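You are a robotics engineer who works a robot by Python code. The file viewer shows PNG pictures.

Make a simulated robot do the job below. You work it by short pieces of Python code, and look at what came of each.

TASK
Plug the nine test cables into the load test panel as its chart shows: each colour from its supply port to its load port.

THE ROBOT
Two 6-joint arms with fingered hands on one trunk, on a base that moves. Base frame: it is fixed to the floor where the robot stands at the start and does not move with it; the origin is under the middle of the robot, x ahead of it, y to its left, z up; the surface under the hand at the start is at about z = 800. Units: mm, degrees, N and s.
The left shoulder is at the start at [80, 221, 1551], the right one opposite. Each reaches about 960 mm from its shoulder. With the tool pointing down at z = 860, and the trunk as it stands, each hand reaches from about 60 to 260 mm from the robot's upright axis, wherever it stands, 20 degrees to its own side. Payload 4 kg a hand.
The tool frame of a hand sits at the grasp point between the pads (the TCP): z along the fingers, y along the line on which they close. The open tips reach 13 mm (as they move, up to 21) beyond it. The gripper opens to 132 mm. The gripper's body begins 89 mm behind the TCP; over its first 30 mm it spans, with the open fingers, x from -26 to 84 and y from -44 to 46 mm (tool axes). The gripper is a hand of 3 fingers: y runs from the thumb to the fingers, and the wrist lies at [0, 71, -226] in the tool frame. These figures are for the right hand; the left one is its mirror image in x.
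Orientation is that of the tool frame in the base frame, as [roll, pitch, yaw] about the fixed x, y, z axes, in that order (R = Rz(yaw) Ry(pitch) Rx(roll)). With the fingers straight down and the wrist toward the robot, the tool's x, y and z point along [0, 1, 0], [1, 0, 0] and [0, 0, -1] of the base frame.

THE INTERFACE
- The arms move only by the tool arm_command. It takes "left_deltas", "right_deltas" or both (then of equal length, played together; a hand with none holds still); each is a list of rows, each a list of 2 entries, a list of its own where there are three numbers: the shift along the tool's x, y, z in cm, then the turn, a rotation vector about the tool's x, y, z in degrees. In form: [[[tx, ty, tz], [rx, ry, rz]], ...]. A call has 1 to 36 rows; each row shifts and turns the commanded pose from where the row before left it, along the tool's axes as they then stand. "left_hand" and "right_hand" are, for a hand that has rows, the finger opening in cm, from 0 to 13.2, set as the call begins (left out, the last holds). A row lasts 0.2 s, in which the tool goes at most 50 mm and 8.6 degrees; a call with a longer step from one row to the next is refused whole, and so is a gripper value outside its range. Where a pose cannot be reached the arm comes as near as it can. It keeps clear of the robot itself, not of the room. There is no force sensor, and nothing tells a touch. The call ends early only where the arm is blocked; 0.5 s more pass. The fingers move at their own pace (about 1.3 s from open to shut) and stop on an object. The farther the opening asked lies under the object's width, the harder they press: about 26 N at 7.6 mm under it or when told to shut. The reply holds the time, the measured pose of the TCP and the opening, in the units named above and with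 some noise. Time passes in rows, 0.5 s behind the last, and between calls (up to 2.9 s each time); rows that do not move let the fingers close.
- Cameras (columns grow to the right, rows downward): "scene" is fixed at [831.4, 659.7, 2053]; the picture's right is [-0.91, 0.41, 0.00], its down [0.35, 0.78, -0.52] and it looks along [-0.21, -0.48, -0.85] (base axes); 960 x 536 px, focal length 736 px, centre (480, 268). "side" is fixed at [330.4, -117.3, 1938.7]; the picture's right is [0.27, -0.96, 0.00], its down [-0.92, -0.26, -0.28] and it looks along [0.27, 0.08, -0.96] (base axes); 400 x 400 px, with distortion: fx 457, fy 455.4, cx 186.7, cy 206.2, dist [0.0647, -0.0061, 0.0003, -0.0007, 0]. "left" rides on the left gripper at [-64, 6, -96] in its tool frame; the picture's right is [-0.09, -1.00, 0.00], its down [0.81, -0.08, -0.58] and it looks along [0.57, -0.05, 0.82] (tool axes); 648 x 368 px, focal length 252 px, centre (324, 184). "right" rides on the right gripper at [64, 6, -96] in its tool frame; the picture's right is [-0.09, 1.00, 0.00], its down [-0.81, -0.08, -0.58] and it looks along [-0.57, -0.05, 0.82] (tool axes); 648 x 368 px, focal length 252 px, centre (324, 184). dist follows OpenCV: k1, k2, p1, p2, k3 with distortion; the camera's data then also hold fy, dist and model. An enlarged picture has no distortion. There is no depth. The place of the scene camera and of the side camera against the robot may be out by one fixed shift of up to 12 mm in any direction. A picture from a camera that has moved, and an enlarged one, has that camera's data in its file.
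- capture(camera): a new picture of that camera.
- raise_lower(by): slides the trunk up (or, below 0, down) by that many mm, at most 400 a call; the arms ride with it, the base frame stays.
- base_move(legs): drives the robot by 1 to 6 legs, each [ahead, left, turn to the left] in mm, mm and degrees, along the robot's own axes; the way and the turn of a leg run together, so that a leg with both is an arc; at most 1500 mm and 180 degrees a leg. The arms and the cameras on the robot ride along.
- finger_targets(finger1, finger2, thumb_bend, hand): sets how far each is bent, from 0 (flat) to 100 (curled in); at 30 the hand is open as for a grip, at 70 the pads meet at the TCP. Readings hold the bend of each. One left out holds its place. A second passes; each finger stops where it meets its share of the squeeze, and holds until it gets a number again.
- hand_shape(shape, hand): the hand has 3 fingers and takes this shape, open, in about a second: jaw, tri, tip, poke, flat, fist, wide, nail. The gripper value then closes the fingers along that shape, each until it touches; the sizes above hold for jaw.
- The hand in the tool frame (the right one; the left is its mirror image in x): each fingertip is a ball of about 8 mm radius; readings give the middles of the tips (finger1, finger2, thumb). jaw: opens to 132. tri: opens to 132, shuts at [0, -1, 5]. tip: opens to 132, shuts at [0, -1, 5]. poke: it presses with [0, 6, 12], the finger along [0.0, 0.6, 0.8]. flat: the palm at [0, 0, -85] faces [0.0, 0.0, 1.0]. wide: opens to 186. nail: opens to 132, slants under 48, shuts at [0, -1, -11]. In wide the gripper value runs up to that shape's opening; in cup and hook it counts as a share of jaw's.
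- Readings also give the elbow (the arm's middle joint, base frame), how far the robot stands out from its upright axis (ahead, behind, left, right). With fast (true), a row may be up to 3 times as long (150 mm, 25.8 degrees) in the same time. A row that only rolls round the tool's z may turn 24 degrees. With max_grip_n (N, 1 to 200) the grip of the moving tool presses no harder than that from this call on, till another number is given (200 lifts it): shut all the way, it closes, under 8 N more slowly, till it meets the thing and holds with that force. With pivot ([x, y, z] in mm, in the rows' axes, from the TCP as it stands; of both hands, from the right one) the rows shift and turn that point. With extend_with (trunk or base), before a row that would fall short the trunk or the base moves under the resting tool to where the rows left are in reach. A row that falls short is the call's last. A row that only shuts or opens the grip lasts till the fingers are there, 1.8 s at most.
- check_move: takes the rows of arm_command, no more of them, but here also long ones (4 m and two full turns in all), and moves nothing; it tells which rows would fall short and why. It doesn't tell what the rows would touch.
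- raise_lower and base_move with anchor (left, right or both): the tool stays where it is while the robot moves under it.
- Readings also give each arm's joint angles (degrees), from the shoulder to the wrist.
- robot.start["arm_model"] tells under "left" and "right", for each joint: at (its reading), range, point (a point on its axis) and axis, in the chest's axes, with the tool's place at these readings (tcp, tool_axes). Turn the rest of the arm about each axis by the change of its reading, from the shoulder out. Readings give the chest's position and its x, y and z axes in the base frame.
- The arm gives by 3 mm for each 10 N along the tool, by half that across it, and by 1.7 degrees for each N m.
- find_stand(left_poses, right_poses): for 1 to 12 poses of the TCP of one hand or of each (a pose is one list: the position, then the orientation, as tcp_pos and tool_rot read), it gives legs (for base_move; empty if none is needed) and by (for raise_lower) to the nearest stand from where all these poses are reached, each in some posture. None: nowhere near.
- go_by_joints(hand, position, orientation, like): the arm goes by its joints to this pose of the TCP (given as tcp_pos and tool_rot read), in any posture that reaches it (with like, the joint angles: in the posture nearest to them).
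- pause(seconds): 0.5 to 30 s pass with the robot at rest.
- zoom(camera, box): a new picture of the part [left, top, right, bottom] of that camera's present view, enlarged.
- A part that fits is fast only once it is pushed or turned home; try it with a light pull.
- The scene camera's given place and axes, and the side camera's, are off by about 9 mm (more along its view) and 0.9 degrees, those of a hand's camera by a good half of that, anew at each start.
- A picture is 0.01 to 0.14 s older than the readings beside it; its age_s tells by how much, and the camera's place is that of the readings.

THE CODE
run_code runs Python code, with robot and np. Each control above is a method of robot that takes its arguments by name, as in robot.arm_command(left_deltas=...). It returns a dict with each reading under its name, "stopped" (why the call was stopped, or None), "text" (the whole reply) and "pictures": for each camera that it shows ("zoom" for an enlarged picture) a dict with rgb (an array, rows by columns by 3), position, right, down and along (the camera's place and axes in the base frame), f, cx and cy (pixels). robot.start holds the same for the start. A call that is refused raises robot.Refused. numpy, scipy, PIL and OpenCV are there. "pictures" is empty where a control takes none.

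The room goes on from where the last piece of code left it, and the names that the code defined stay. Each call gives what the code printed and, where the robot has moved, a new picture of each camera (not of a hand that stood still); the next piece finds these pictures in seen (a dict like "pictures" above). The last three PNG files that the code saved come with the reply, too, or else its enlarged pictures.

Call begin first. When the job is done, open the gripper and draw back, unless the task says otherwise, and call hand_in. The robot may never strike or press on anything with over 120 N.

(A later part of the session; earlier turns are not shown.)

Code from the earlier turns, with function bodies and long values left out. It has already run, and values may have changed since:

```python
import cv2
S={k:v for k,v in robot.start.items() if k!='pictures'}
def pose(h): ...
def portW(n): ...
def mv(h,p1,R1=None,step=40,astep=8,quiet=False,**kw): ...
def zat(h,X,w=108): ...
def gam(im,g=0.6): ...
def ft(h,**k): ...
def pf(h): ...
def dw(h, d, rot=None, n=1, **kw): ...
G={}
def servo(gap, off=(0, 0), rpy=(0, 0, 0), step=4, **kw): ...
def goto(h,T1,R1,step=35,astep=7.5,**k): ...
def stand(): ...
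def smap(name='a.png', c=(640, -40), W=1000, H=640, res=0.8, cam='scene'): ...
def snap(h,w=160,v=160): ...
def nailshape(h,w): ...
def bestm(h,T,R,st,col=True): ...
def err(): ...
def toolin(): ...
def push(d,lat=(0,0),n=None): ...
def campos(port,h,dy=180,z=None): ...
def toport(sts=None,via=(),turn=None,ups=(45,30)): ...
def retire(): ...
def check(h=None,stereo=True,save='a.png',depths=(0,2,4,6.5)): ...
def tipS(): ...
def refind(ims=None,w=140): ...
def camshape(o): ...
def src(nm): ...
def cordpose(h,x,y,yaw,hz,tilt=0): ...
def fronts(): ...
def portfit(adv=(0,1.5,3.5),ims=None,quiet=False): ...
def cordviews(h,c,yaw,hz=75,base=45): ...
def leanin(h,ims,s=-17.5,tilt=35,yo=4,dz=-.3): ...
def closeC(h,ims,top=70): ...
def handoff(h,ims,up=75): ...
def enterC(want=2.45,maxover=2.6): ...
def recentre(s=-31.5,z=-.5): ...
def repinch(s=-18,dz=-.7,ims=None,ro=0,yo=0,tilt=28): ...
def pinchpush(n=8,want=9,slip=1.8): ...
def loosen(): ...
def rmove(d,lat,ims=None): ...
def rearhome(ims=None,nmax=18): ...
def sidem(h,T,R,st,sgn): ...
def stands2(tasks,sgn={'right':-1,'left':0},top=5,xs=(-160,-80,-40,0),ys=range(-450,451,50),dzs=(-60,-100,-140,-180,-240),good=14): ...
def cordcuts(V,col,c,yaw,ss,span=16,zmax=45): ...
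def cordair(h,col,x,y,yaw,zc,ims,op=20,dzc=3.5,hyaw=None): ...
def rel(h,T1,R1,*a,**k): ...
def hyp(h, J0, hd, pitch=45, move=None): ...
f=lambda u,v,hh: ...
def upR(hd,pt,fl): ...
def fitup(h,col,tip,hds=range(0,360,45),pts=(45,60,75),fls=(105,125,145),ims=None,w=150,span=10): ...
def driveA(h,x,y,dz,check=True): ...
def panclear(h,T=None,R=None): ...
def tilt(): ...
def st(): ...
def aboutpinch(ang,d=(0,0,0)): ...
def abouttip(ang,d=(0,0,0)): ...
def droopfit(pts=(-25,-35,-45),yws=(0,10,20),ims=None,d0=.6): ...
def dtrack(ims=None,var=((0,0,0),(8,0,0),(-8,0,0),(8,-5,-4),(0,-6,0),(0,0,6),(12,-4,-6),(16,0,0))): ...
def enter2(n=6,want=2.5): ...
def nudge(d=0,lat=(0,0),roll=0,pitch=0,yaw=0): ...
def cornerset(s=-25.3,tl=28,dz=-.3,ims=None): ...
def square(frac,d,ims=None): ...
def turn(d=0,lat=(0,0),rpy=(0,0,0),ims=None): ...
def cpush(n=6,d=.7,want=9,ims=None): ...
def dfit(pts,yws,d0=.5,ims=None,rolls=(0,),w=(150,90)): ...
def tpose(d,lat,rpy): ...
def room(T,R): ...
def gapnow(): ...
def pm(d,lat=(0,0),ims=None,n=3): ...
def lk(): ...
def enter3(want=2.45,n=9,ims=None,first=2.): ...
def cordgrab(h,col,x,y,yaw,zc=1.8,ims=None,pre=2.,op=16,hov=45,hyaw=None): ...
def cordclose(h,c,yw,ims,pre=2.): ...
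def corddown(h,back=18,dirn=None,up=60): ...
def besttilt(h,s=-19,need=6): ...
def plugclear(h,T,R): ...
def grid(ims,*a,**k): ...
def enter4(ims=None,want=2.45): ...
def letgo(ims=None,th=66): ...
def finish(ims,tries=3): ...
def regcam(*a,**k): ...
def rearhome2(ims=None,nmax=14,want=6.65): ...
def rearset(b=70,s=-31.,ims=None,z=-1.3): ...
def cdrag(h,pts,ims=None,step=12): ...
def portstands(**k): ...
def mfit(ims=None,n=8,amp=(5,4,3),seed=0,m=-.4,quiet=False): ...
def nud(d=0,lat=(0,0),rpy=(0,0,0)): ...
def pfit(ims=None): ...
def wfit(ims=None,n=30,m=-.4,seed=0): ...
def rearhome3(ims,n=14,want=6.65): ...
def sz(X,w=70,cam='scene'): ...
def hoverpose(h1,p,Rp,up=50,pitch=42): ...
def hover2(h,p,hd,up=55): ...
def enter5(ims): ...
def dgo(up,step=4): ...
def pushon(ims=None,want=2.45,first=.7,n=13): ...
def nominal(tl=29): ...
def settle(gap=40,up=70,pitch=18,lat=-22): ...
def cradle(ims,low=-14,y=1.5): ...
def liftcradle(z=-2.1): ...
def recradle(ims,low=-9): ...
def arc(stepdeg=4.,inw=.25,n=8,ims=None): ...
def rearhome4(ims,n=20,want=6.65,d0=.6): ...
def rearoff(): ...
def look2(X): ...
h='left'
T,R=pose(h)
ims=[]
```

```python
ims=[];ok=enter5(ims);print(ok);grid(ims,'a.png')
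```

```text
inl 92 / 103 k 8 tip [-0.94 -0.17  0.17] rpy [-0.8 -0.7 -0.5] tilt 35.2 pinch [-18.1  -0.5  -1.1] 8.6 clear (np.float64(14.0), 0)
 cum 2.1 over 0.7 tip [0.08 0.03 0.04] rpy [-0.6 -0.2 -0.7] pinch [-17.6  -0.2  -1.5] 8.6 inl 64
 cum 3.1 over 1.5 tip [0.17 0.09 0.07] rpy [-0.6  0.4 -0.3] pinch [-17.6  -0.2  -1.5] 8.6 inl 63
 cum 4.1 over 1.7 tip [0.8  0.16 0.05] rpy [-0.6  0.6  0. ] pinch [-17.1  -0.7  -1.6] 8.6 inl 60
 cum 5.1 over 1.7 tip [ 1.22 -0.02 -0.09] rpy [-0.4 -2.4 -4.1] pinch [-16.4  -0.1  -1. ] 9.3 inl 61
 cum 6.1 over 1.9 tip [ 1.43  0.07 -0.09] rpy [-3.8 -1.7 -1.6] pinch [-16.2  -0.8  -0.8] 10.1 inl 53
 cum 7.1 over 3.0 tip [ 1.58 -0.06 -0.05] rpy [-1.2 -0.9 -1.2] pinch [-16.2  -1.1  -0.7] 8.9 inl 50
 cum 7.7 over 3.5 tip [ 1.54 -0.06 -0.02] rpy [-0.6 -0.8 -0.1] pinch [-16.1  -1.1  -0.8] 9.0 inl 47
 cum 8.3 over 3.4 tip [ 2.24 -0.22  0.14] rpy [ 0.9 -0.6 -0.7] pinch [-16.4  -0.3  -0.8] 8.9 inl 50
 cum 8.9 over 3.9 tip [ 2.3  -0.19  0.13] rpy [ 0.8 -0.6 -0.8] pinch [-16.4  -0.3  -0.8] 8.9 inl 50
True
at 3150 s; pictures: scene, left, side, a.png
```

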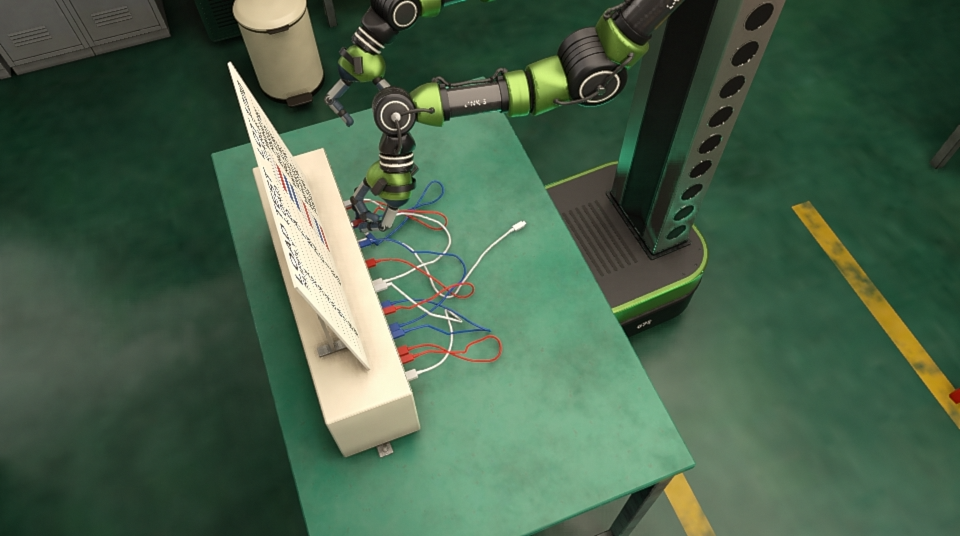

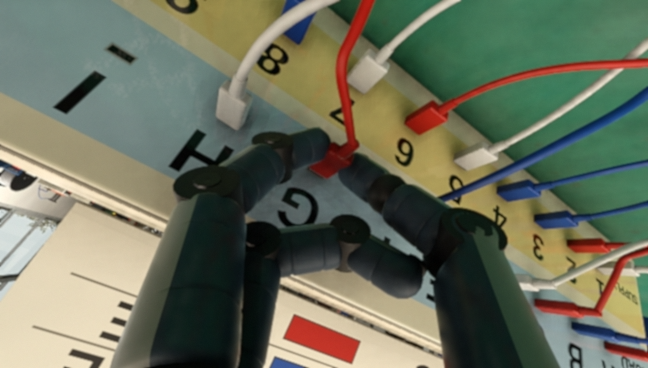

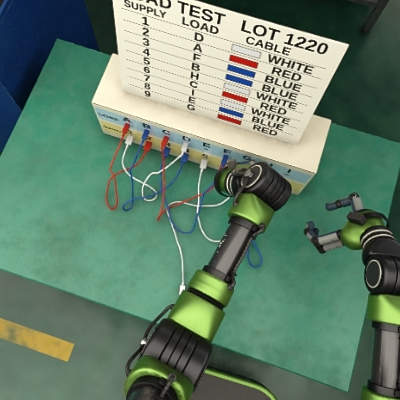

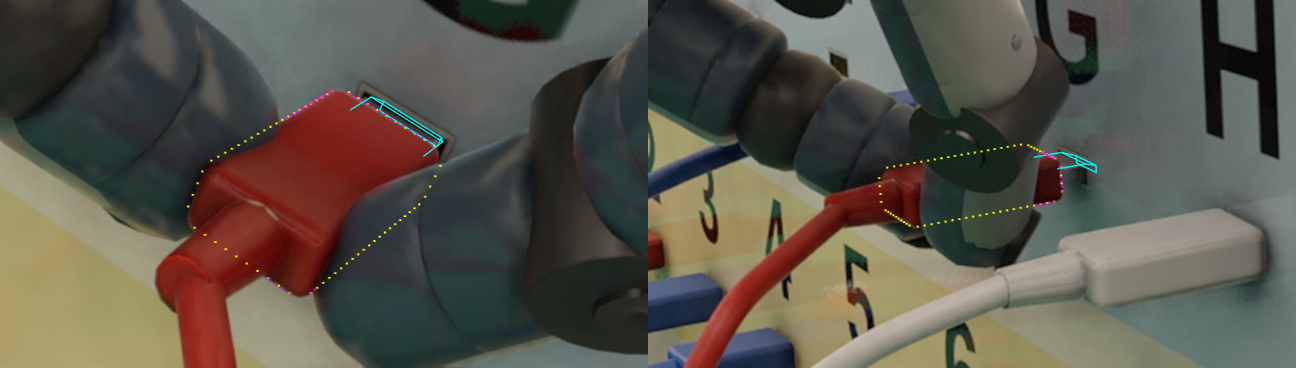

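```python
ims=[];ok=pushon(None,9,.4,n=1)
if S[h+'_grip_width']>8: cradle(ims,low=-2.6,y=0)
grid(ims,'a.png')
```

```text
cum 9.3 over 3.9 tip [ 2.55 -0.22  0.12] rpy [ 1.3 -0.4 -0.9] pinch [-16.   -0.2  -1.3] 8.9 inl 46
3 None []
 inl 101 tip [ 2.46 -0.02  0.12] rpy [-1.1 -2.5 -0.5] tips [[-29.8, -11.0, -1.2], [-28.6, 9.2, -0.5]]
 inl 104 tip [2.53 0.01 0.13] rpy [-1.  -2.6 -0.6] tips [[-29.8, -11.1, -1.0], [-28.6, 9.1, -0.4]]
[70.0, 100.0, 70.0] [[-12.0, 8.3, 5.1], [12.3, -21.5, -44.8], [0.4, -7.7, 5.4]] 4.8 fingers
at 3155 s; pictures: scene, left, side, a.png
```

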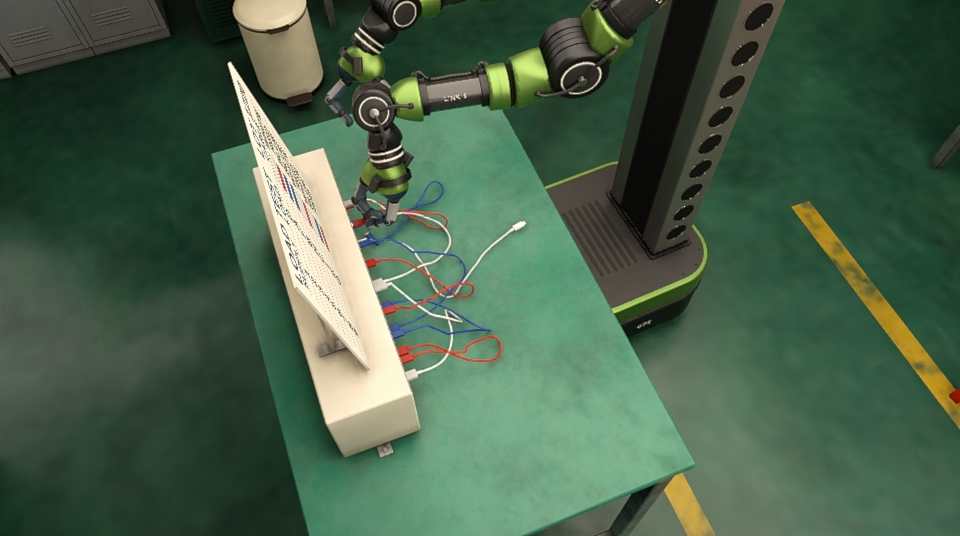

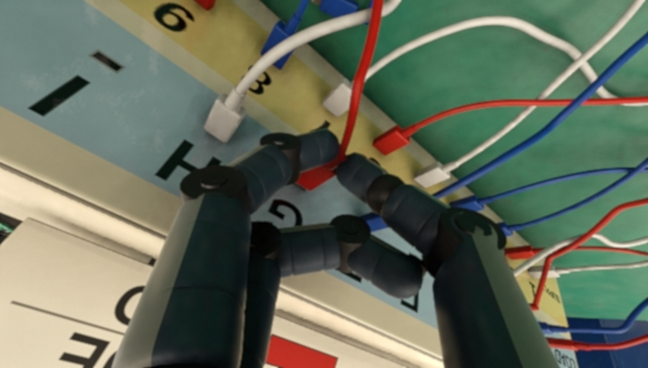

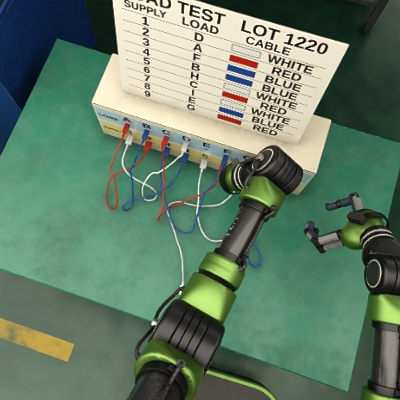

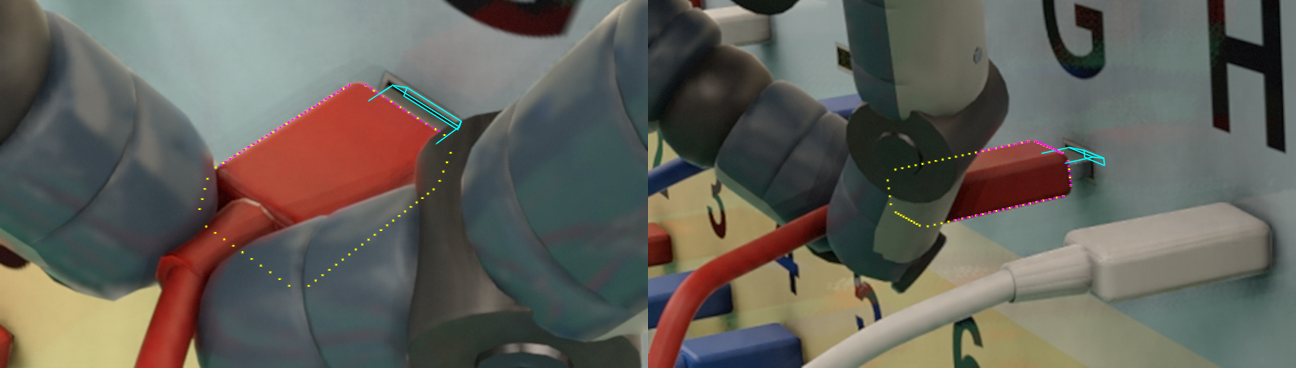

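```python
ims=[];arc(inw=.3);G['t0']=toolin();G['cum']=0;G['lat']=np.zeros(2);G['over']=0
ok=rearhome4(ims);pf(h);print(ok)
if ok and abs(err()[1][2])<3: e,a=rmove(.4,(0,0));ims+=rearoff()
grid(ims,'a.png')
```

```text
inl 102 tip [2.49 0.07 0.17] rpy [ 0.3  0.6 -0.3] tips [[-29.9, -11.3, -0.7], [-29.9, 9.9, -0.4]]
    gap 5.1
d 0.6 lat [-0.  0.] depth 2.53 rpy [ 0.5  1.  -0.7] tips [-29.9  -0.8  -0.5] inl 104 over 0.6 gap 5.1
d 0.6 lat [-0.  0.] depth 2.53 rpy [ 0.6  1.  -0.6] tips [-29.6  -0.9  -0.5] inl 103 over 0.9 gap 5.4
d 0.6 lat [-0.  0.] depth 2.51 rpy [-2.3 -2.1 -2.3] tips [-29.5  -0.8   0.1] inl 103 over 0.8 gap 5.5
d 0.6 lat [-0.3  0.3] depth 2.64 rpy [ 0.5 -0.8  0.5] tips [-28.5  -0.3  -1. ] inl 101 over 1.7 gap 5.5
d 0.6 lat [0. 0.] depth 2.68 rpy [ 1.3 -1.5  1. ] tips [-28.2  -0.2  -1.2] inl 100 over 1.9 gap 5.8
d 0.6 lat [0.  0.3] depth 2.75 rpy [ 1.4 -1.6  1. ] tips [-28.3  -0.3  -1.1] inl 100 over 2.5 gap 5.8
d 0.6 lat [0.  0.3] depth 2.76 rpy [ 1.4 -1.3  1. ] tips [-28.2  -0.4  -1.1] inl 100 over 3.0 gap 5.8
d 0.6 lat [0. 0.] depth 2.79 rpy [ 1.3 -1.   1. ] tips [-28.1  -0.5  -1. ] inl 99 over 3.5 gap 5.8
d 0.6 lat [0. 0.] depth 2.56 rpy [1.1 0.8 0.1] tips [-26.6   1.5  -1.3] inl 81 over 2.1 gap 5.2
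d 0.6 lat [0. 0.] depth 3.05 rpy [-3.3 -0.6 -2. ] tips [-22.8  -0.2   0.4] inl 74 over -2.7 gap 9.0
[70.0, 100.0, 68.0] [[-12.0, 8.5, 4.8], [12.3, -21.5, -44.8], [-0.4, -13.8, 3.9]] 9.0 fingers
False
at 3165 s; pictures: scene, left, side, a.png
```

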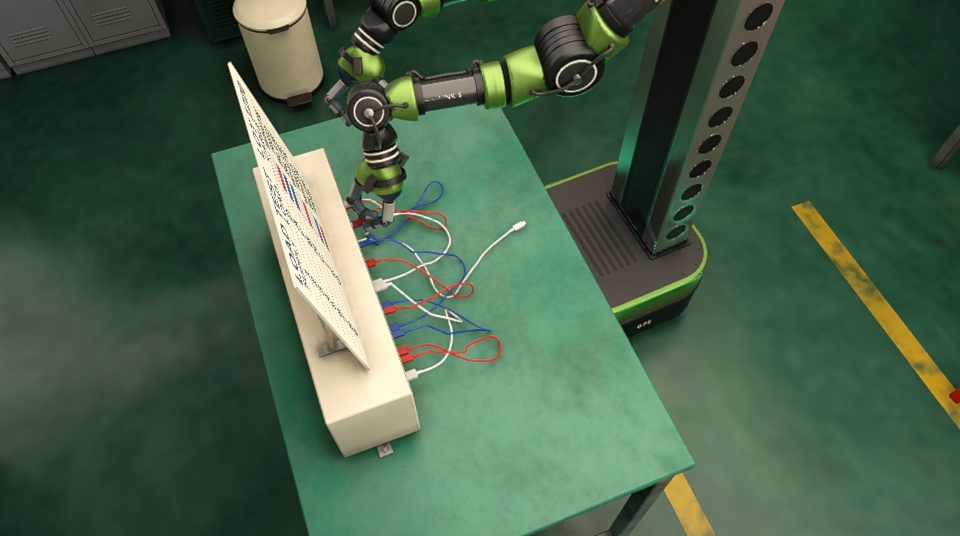

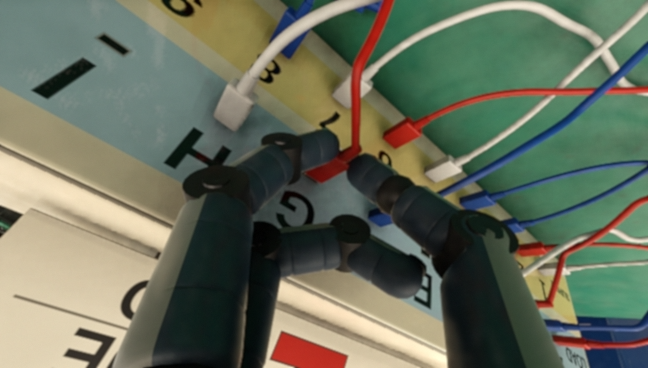

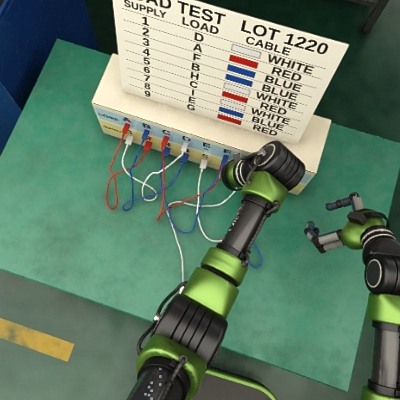

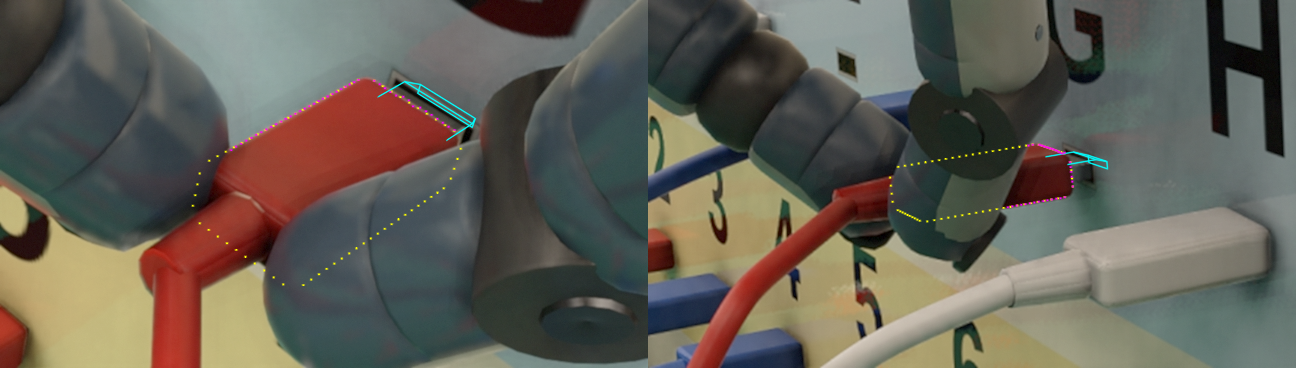

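```python
ims=[];G['lat']=np.zeros(2);cradle([],low=-3.2,y=0.6);arc(inw=.3);G['t0']=toolin();G['cum']=0;G['lat']=np.zeros(2);G['over']=0
ok=rearhome4(ims);pf(h);print(ok)
if ok and abs(err()[1][2])<3: e,a=rmove(.4,(0,0));ims+=rearoff()
grid(ims,'a.png')
```

```text
2 None []
 inl 100 tip [ 2.89 -0.29  0.18] rpy [ 1.5 -1.2 -1.5] tips [[-29.4, -11.1, -2.9], [-31.6, 11.1, -1.1]]
 inl 101 tip [ 2.86 -0.32  0.18] rpy [ 1.6 -1.2 -1.6] tips [[-29.3, -11.1, -2.9], [-31.5, 11.1, -1.1]]
[69.0, 100.0, 70.0] [[-11.8, 9.0, 6.9], [12.3, -21.5, -44.8], [0.2, -9.7, 4.2]] 7.1 fingers
d 0.6 lat [-0.  0.] depth 2.87 rpy [ 1.3 -2.8 -2.8] tips [-30.9  -0.2  -0.7] inl 103 over 0.2 gap 5.8
d 0.6 lat [-0.4  0.4] depth 2.82 rpy [ 0.8 -2.4 -2.1] tips [-30.   -0.2  -0.6] inl 102 over 0.6 gap 5.0
d 0.6 lat [-0.3  0.4] depth 2.83 rpy [ 0.8 -2.3 -2.1] tips [-29.8  -0.3  -0.5] inl 102 over 1.0 gap 4.9
d 0.6 lat [-0.3  0.4] depth 2.85 rpy [ 0.3 -1.3 -2.5] tips [-30.2  -0.3  -0.8] inl 101 over 1.1 gap 4.9
d 0.6 lat [-0.3  0. ] depth 2.80 rpy [ 0.3 -1.1 -1.6] tips [-29.3  -0.1  -1. ] inl 98 over 0.9 gap 5.8
d 0.6 lat [-0.  0.] depth 2.87 rpy [-0.2 -0.2  0.2] tips [-29.   -0.5  -1.7] inl 92 over 1.7 gap 6.3
d 0.6 lat [0. 0.] depth 2.84 rpy [ 0.3 -3.5 -3.9] tips [-29.3  -0.7  -1.7] inl 96 over 0.9 gap 5.4
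d 0.6 lat [-0.5  0.5] depth 2.97 rpy [ 1.9 -0.6 -0.5] tips [-28.   -0.9  -1.5] inl 93 over 2.1 gap 5.7
d 0.6 lat [-0.  0.] depth 2.86 rpy [ 1.9 -0.  -0. ] tips [-27.6  -0.7  -1.7] inl 94 over 2.5 gap 5.7
d 0.6 lat [-0.  0.] depth 2.82 rpy [-2.1 -1.8 -2.1] tips [-27.3  -0.7  -1.9] inl 91 over 2.1 gap 5.7
d 0.6 lat [-0.3  0.3] depth 3.22 rpy [ 1.3 -1.2  0.3] tips [-27.7  -0.2  -1.6] inl 86 over 3.2 gap 5.6
d 0.6 lat [0. 0.] depth 3.12 rpy [ 2.  -1.6  0.4] tips [-27.3  -0.2  -1.8] inl 89 over 3.5 gap 5.6
d 0.6 lat [0.  0.3] depth 3.19 rpy [ 2.  -2.   0.3] tips [-27.3  -0.3  -1.6] inl 87 over 4.1 gap 5.7
d 0.6 lat [0.  0.3] depth 4.42 rpy [ 1.3  1.2 -2. ] tips [-27.   -0.9  -2. ] inl 93 over 2.9 gap 5.7
d 0.6 lat [-0.3  0. ] depth 5.51 rpy [3.8 2.  5.1] tips [-27.3   1.3  -2.6] inl 89 over 3.4 gap 5.3
d 0.2 lat [ 0.6 -0.2] depth 5.90 rpy [4.  2.2 6. ] tips [-27.    1.3  -2.4] inl 83 over 3.5 gap 5.1
d 0.2 lat [ 0.6 -0.3] depth 5.87 rpy [4.1 0.9 5.9] tips [-26.7   1.6  -2.8] inl 85 over 3.5 gap 5.1
d 0.2 lat [0.6 0. ] depth 6.14 rpy [4.  1.  5.5] tips [-27.1   1.4  -2.5] inl 80 over 3.8 gap 5.1
d 0.2 lat [0.6 0. ] depth 8.24 rpy [ 0.3  1.3 -0. ] tips [-29.1   4.3  -4. ] inl 70 over 1.0 gap 7.5
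[72.0, 100.0, 70.0] [[-11.5, 5.5, 3.3], [12.3, -21.5, -44.8], [-0.6, -13.9, 6.7]] 7.5 fingers
True
d 0.4 lat [0. 0.] depth 6.63 rpy [-0.2  1.2  2.6] tips [-27.8   3.   -3.2] inl 71 over 3.3 gap 5.0
 port G free fit 124 108 0.034 tip rel. port (in,left,up) [ 6.79 -0.13 -0.21] rpy [-0.21  4.39  0.06]
at 3193 s; pictures: scene, left, side, a.png
```

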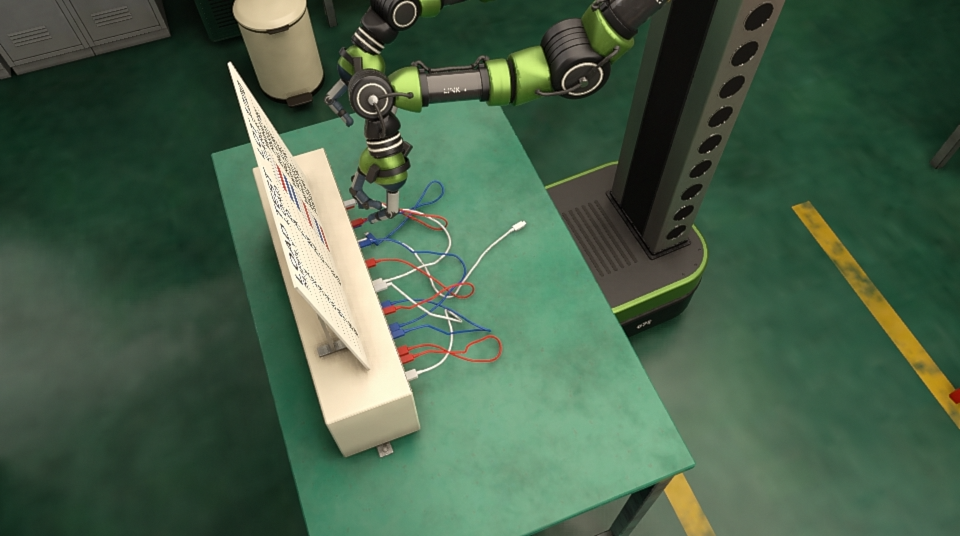

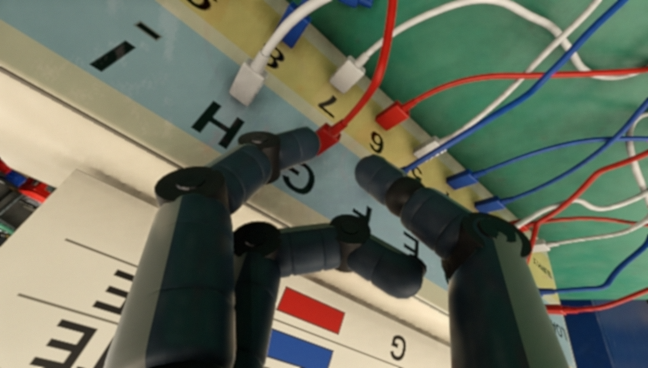

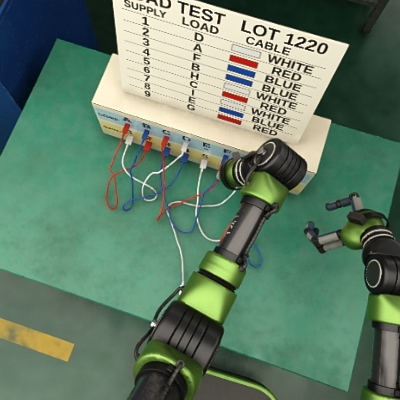

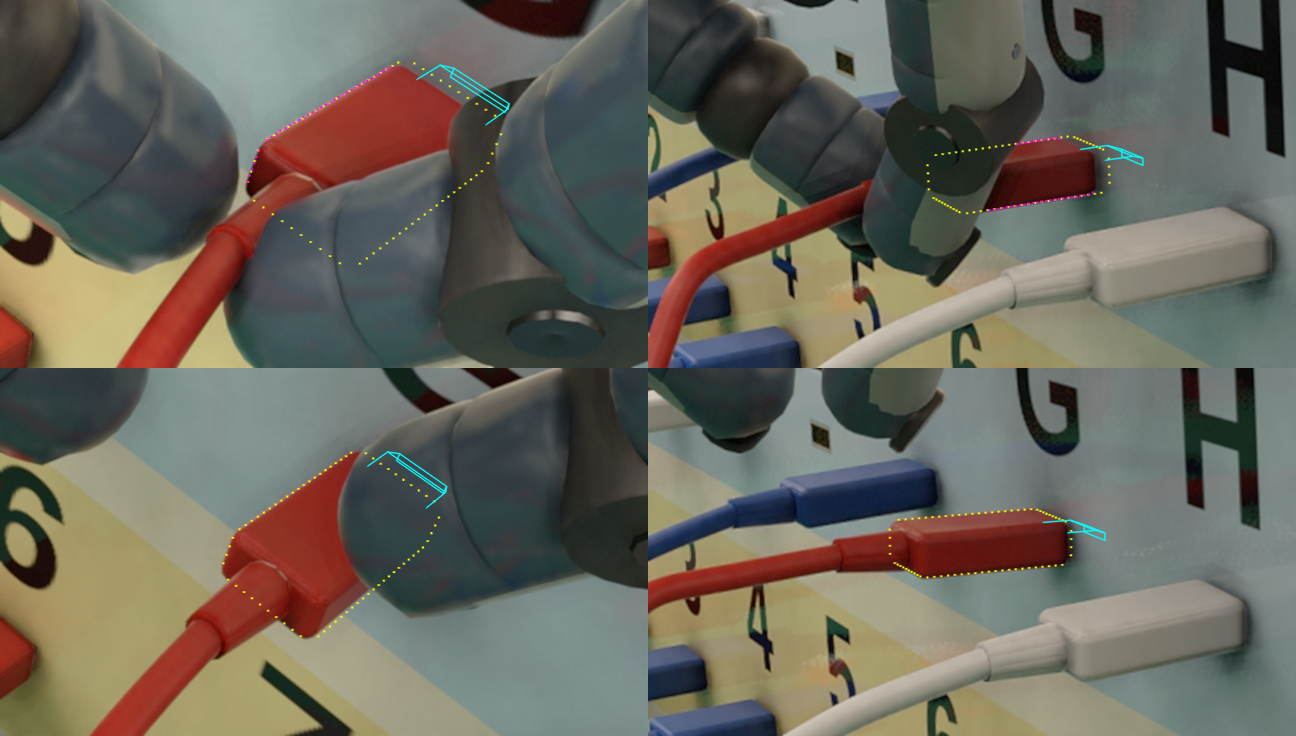

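```python
def level(ims):
    h=G['h'];ft(h,finger1=70,thumb_bend=70);portfit(adv=(0,),quiet=True);t=tipS().mean(0)
    push(-22-t[0],(-t[1],15-t[2]),n=4);e,a=portfit(adv=(0,),quiet=True);print(panclear(h,G['T'],G['RT']))
    for k in range(10):
        t=tipS().mean(0)
        if a[1]<2.2 or t[2]<8.3: break
        push(.1,(-t[1]*.4,-1.5 if t[2]>12.5 else -.5),n=2);e,a=portfit(adv=(0,))
    push(-1,(0,14),n=3);ft(h,finger1=65,thumb_bend=65);push(-8,(0,6),n=2);ims+=check(depths=(0,1.5,3),save=None)
ims=[];level(ims);grid(ims,'a.png')
dw('left',[-40,0,30],n=3);retire();T,R=pose('left');mv('left',T+[-20,140,20],R,quiet=True)
smap('b.png',(560,-140),640,480,.5)
```

```text
(np.float64(4.9), 1)
 inl 83 tip [ 6.77 -0.2  -0.19] rpy [-0.8  4.2 -0.1] tips [[-20.7, -10.1, 14.3], [-21.3, 11.7, 15.6]]
 inl 82 tip [ 6.78 -0.23 -0.16] rpy [-0.8  4.1 -0.3] tips [[-20.4, -10.7, 12.7], [-21.0, 11.1, 14.0]]
 inl 75 tip [ 6.8  -0.15 -0.19] rpy [-1.   4.1 -0.1] tips [[-19.7, -10.4, 11.7], [-20.3, 11.4, 13.1]]
 inl 82 tip [ 6.66  0.05 -0.27] rpy [-0.2  4.4  0.3] tips [[-19.6, -10.8, 10.7], [-20.0, 11.0, 11.8]]
 inl 85 tip [ 6.57 -0.12 -0.14] rpy [-0.2  4.4  0.3] tips [[-19.4, -10.8, 10.6], [-19.9, 11.0, 11.6]]
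 inl 83 tip [ 6.65 -0.   -0.18] rpy [-0.3  3.2  0.5] tips [[-19.7, -11.1, 10.1], [-20.1, 10.7, 11.3]]
 inl 83 tip [ 6.65 -0.02 -0.19] rpy [-0.4  3.2  0.4] tips [[-19.4, -10.8, 10.1], [-19.8, 11.0, 11.3]]
 inl 83 tip [ 6.64 -0.04 -0.18] rpy [-0.3  3.2  0.4] tips [[-19.3, -10.8, 10.2], [-19.7, 11.0, 11.3]]
 inl 83 tip [ 6.53 -0.07 -0.01] rpy [-0.3  1.6  0.4] tips [[-18.8, -10.8, 10.0], [-19.1, 11.0, 11.2]]
 port G free fit 139 109 0.038 tip rel. port (in,left,up) [ 6.73  0.01 -0.06] rpy [-0.33  1.04  0.16]
at 3213 s; pictures: scene, right, left, side, a.png, b.png
```

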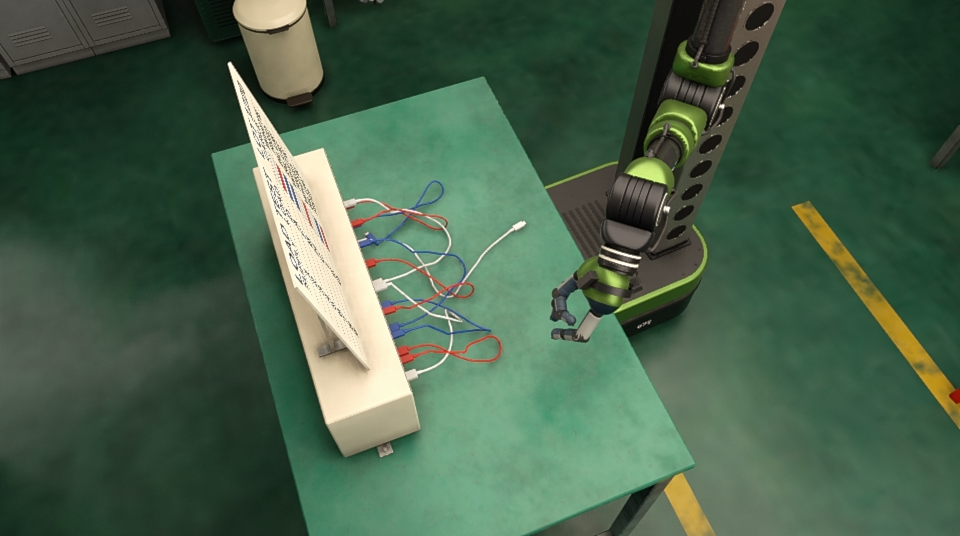

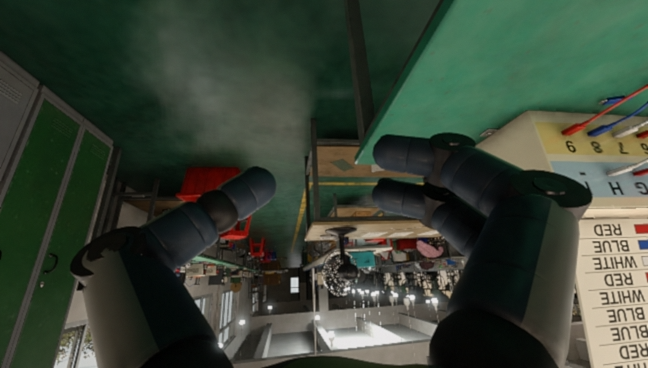

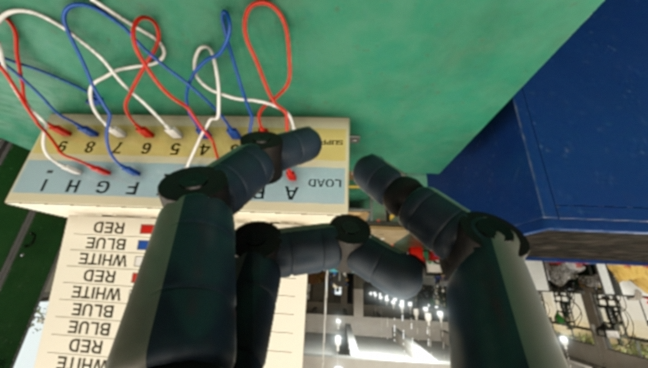

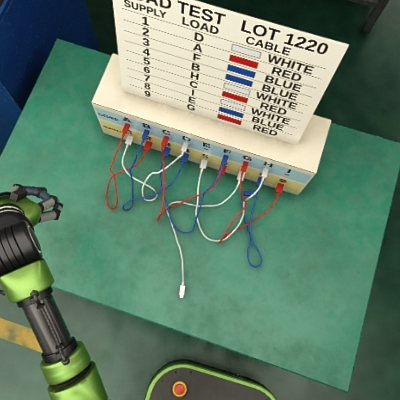

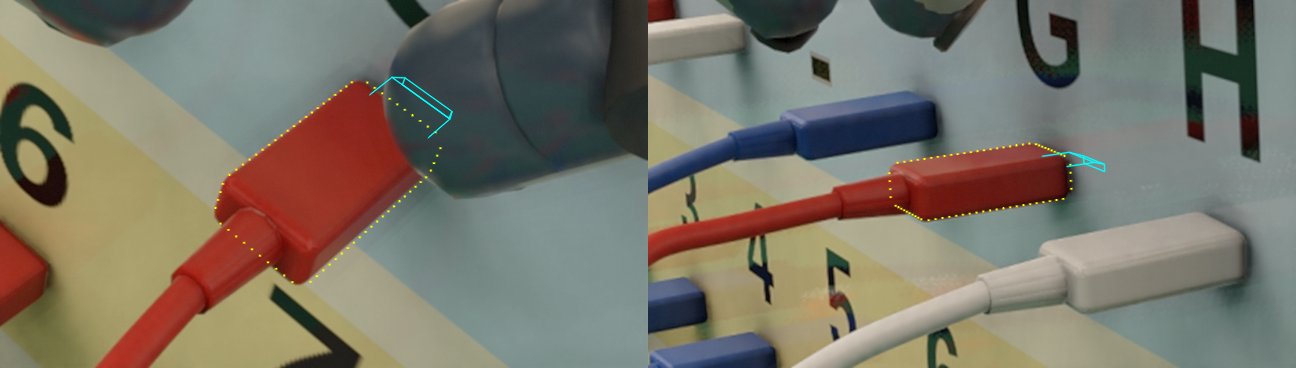

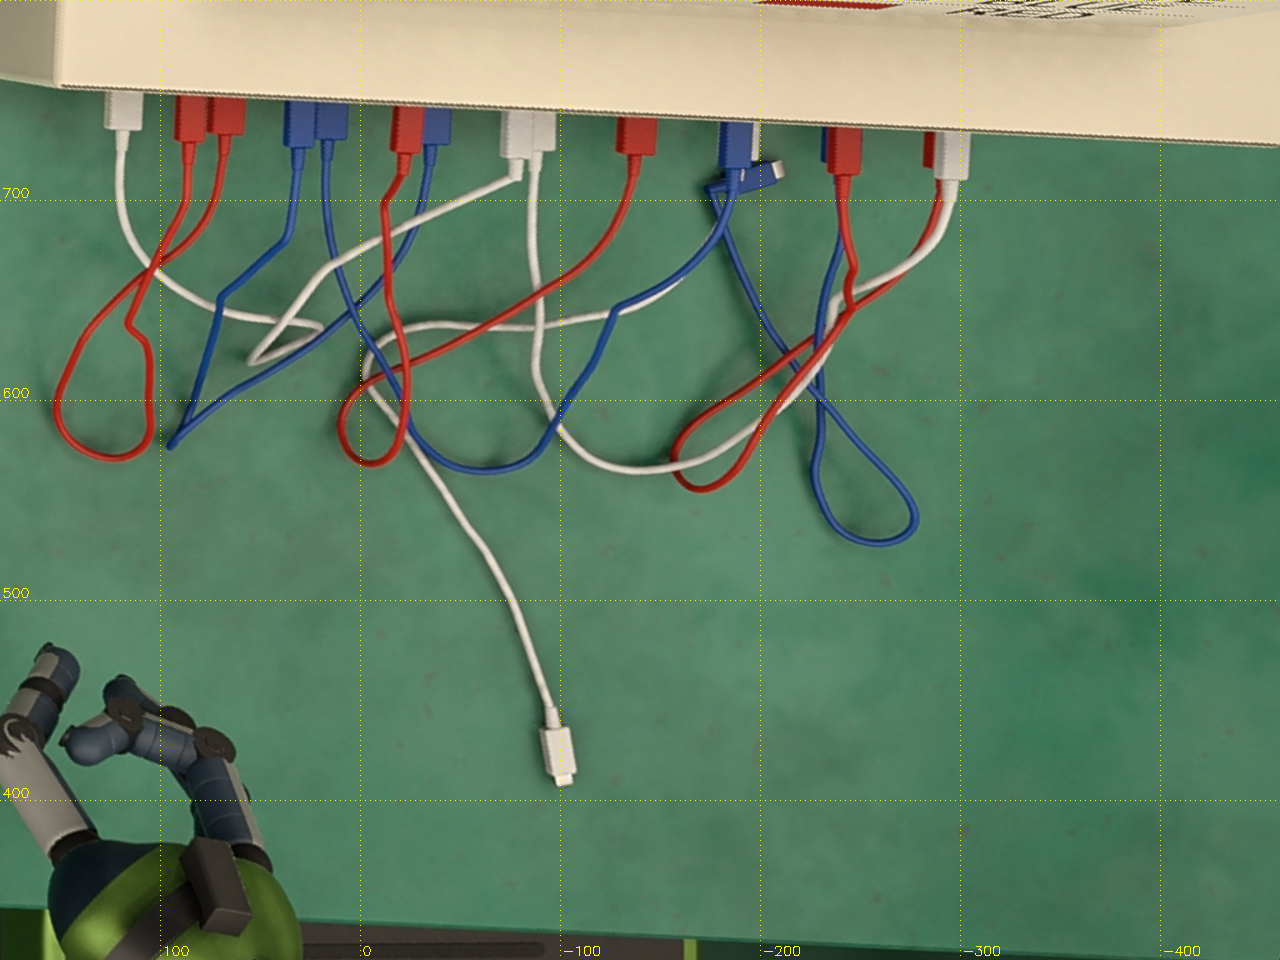

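```python
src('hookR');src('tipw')
h='right';G['h']=h;nailshape(h,30)
V=cordviews(h,(545,-250),195,95,35)
for y0 in(-228,-268): P=cordcuts(V,'blue',(525,y0),180,range(-5,-66,-15),span=16)
grid([gam(z['rgb'])[::-1,::-1] for z in V]+[cv2.resize(sz([640,-215,815],45,'side'),(648,368)),cv2.resize(sz([640,-215,815],55),(648,368))],'a.png')
```

```text
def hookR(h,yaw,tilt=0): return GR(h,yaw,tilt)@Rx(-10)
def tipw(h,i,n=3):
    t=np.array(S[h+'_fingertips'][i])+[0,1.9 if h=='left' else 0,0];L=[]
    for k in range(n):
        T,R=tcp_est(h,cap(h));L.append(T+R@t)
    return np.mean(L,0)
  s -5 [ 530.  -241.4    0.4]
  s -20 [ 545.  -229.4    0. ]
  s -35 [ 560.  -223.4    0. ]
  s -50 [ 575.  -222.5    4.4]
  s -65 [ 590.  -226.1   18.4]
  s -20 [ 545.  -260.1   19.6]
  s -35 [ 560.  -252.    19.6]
at 3224 s; pictures: scene, right, side, a.png
```

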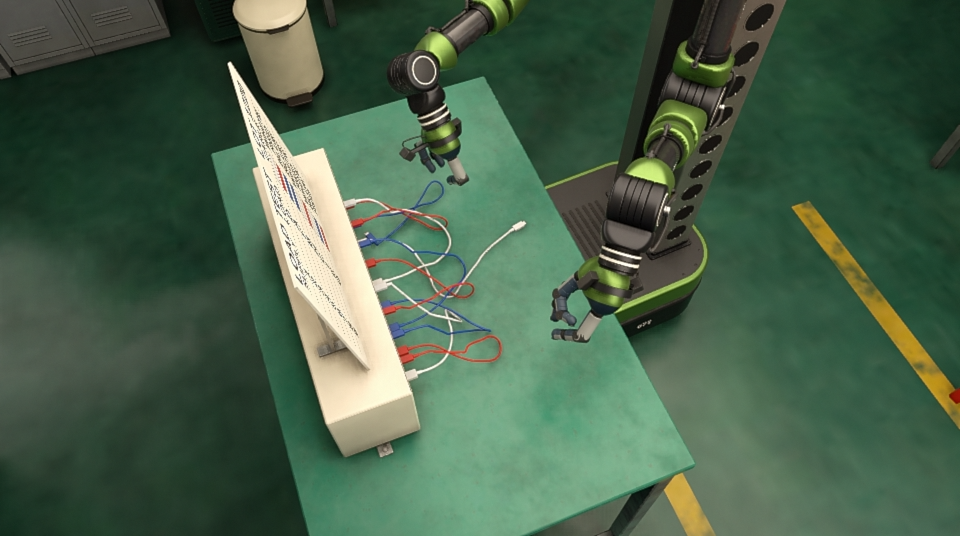

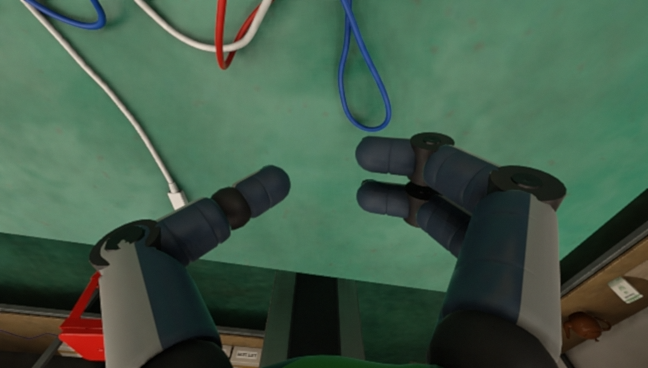

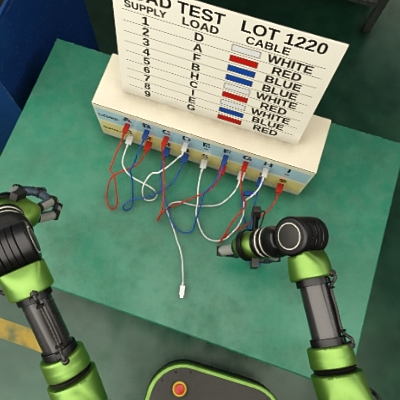

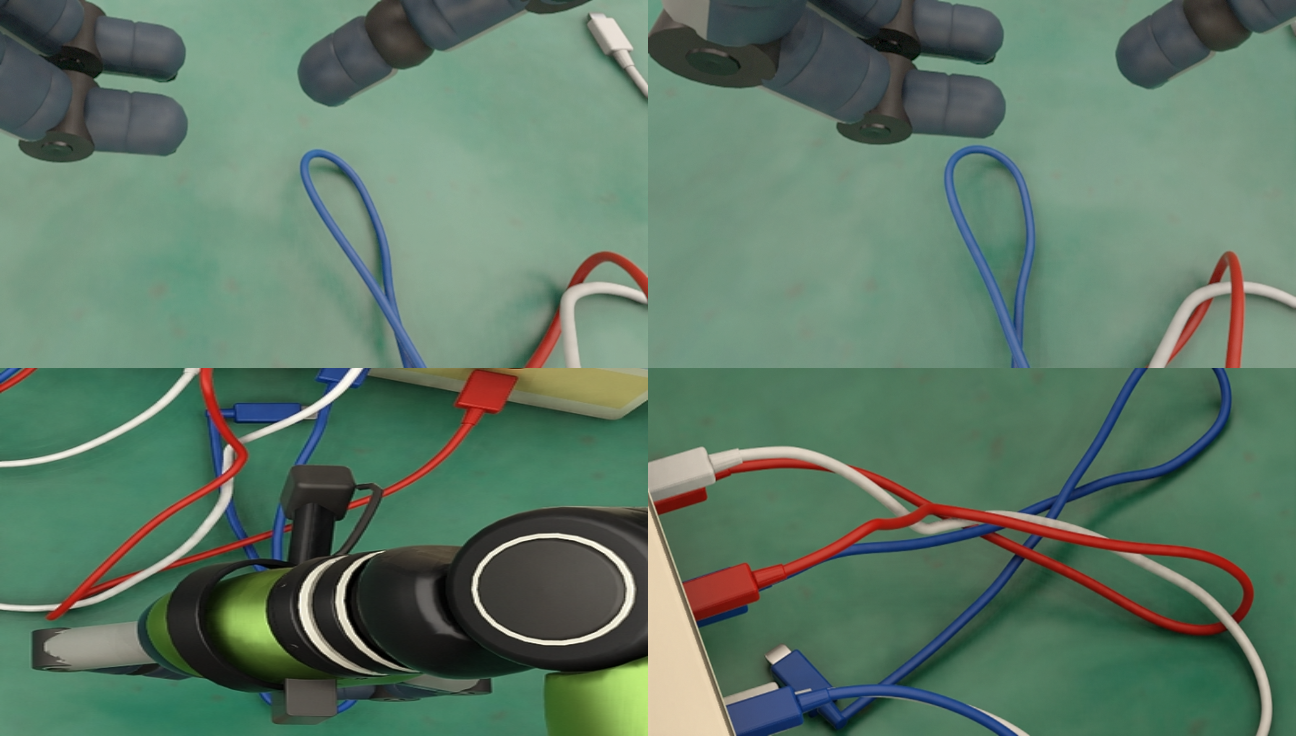

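```python
ims=[];print([round(bestm('right',*cordpose('right',x,y,yw,z),tuple(stand()))) for x,y,yw,z in[(555,-255,28,20),(555,-255,28,65),(520,-325,45,20),(440,-340,45,15)]])
c,yw=cordair('right','blue',555,-254.7,28,19.6,ims,dzc=1.,op=15)
grid(ims,'a.png')
```

```text
[14, 25, 39, 34]
 (stale pose renewed)
 cord [ 555.5 -255.6  820.6] yaw 30.8 n 12 dia 3.2
 hz 19.47656236521641
[75.0, 75.0, 59.0] [[12.2, 4.9, -9.3], [-11.6, 6.0, -10.1], [-0.2, -8.4, -10.0]] 0.0 nail
at 3236 s; pictures: scene, right, side, a.png
```

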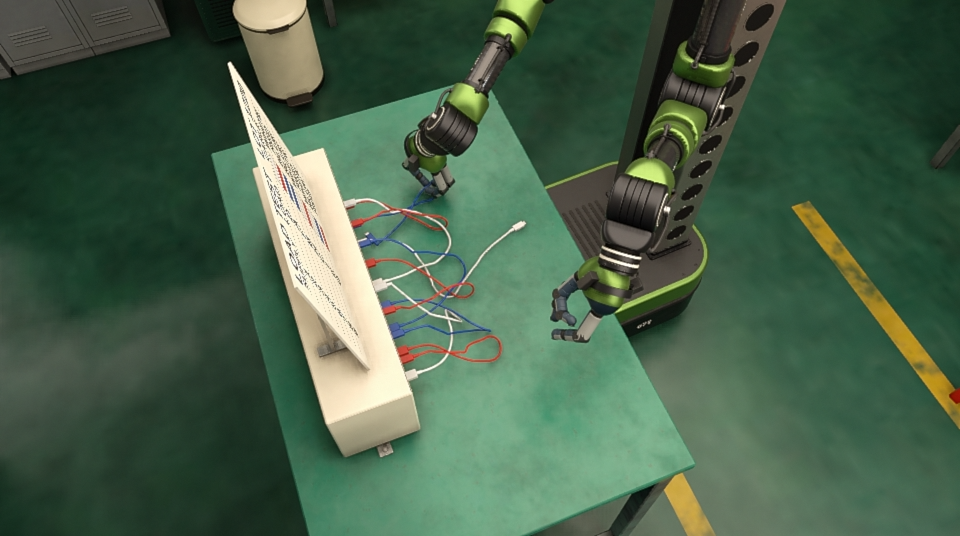

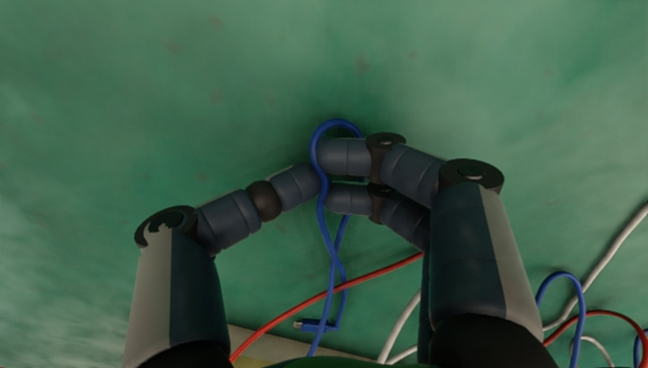

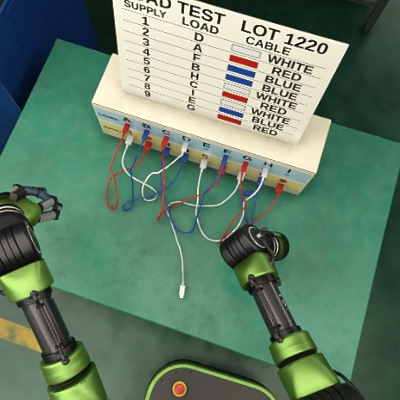

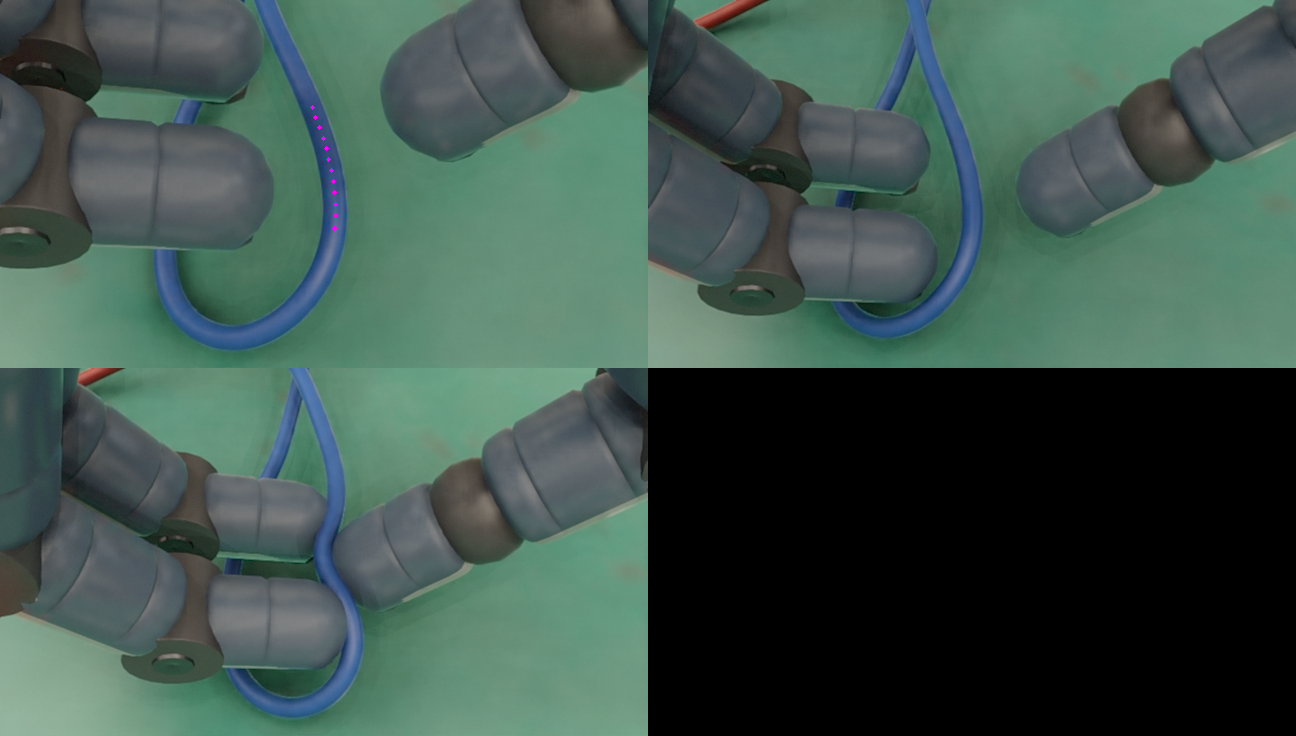

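```python
ims=[]
cdrag('right',[(535,-290,38,18)],None,step=8);ims.append(snap('right',420,250))
cdrag('right',[(515,-325,45,16)],None,step=8);ims.append(snap('right',420,250))
grid(ims,'a.png');smap('b.png',(600,-260),400,360,.5)
```

```text
at 3240 s; pictures: scene, right, side, a.png, b.png
```

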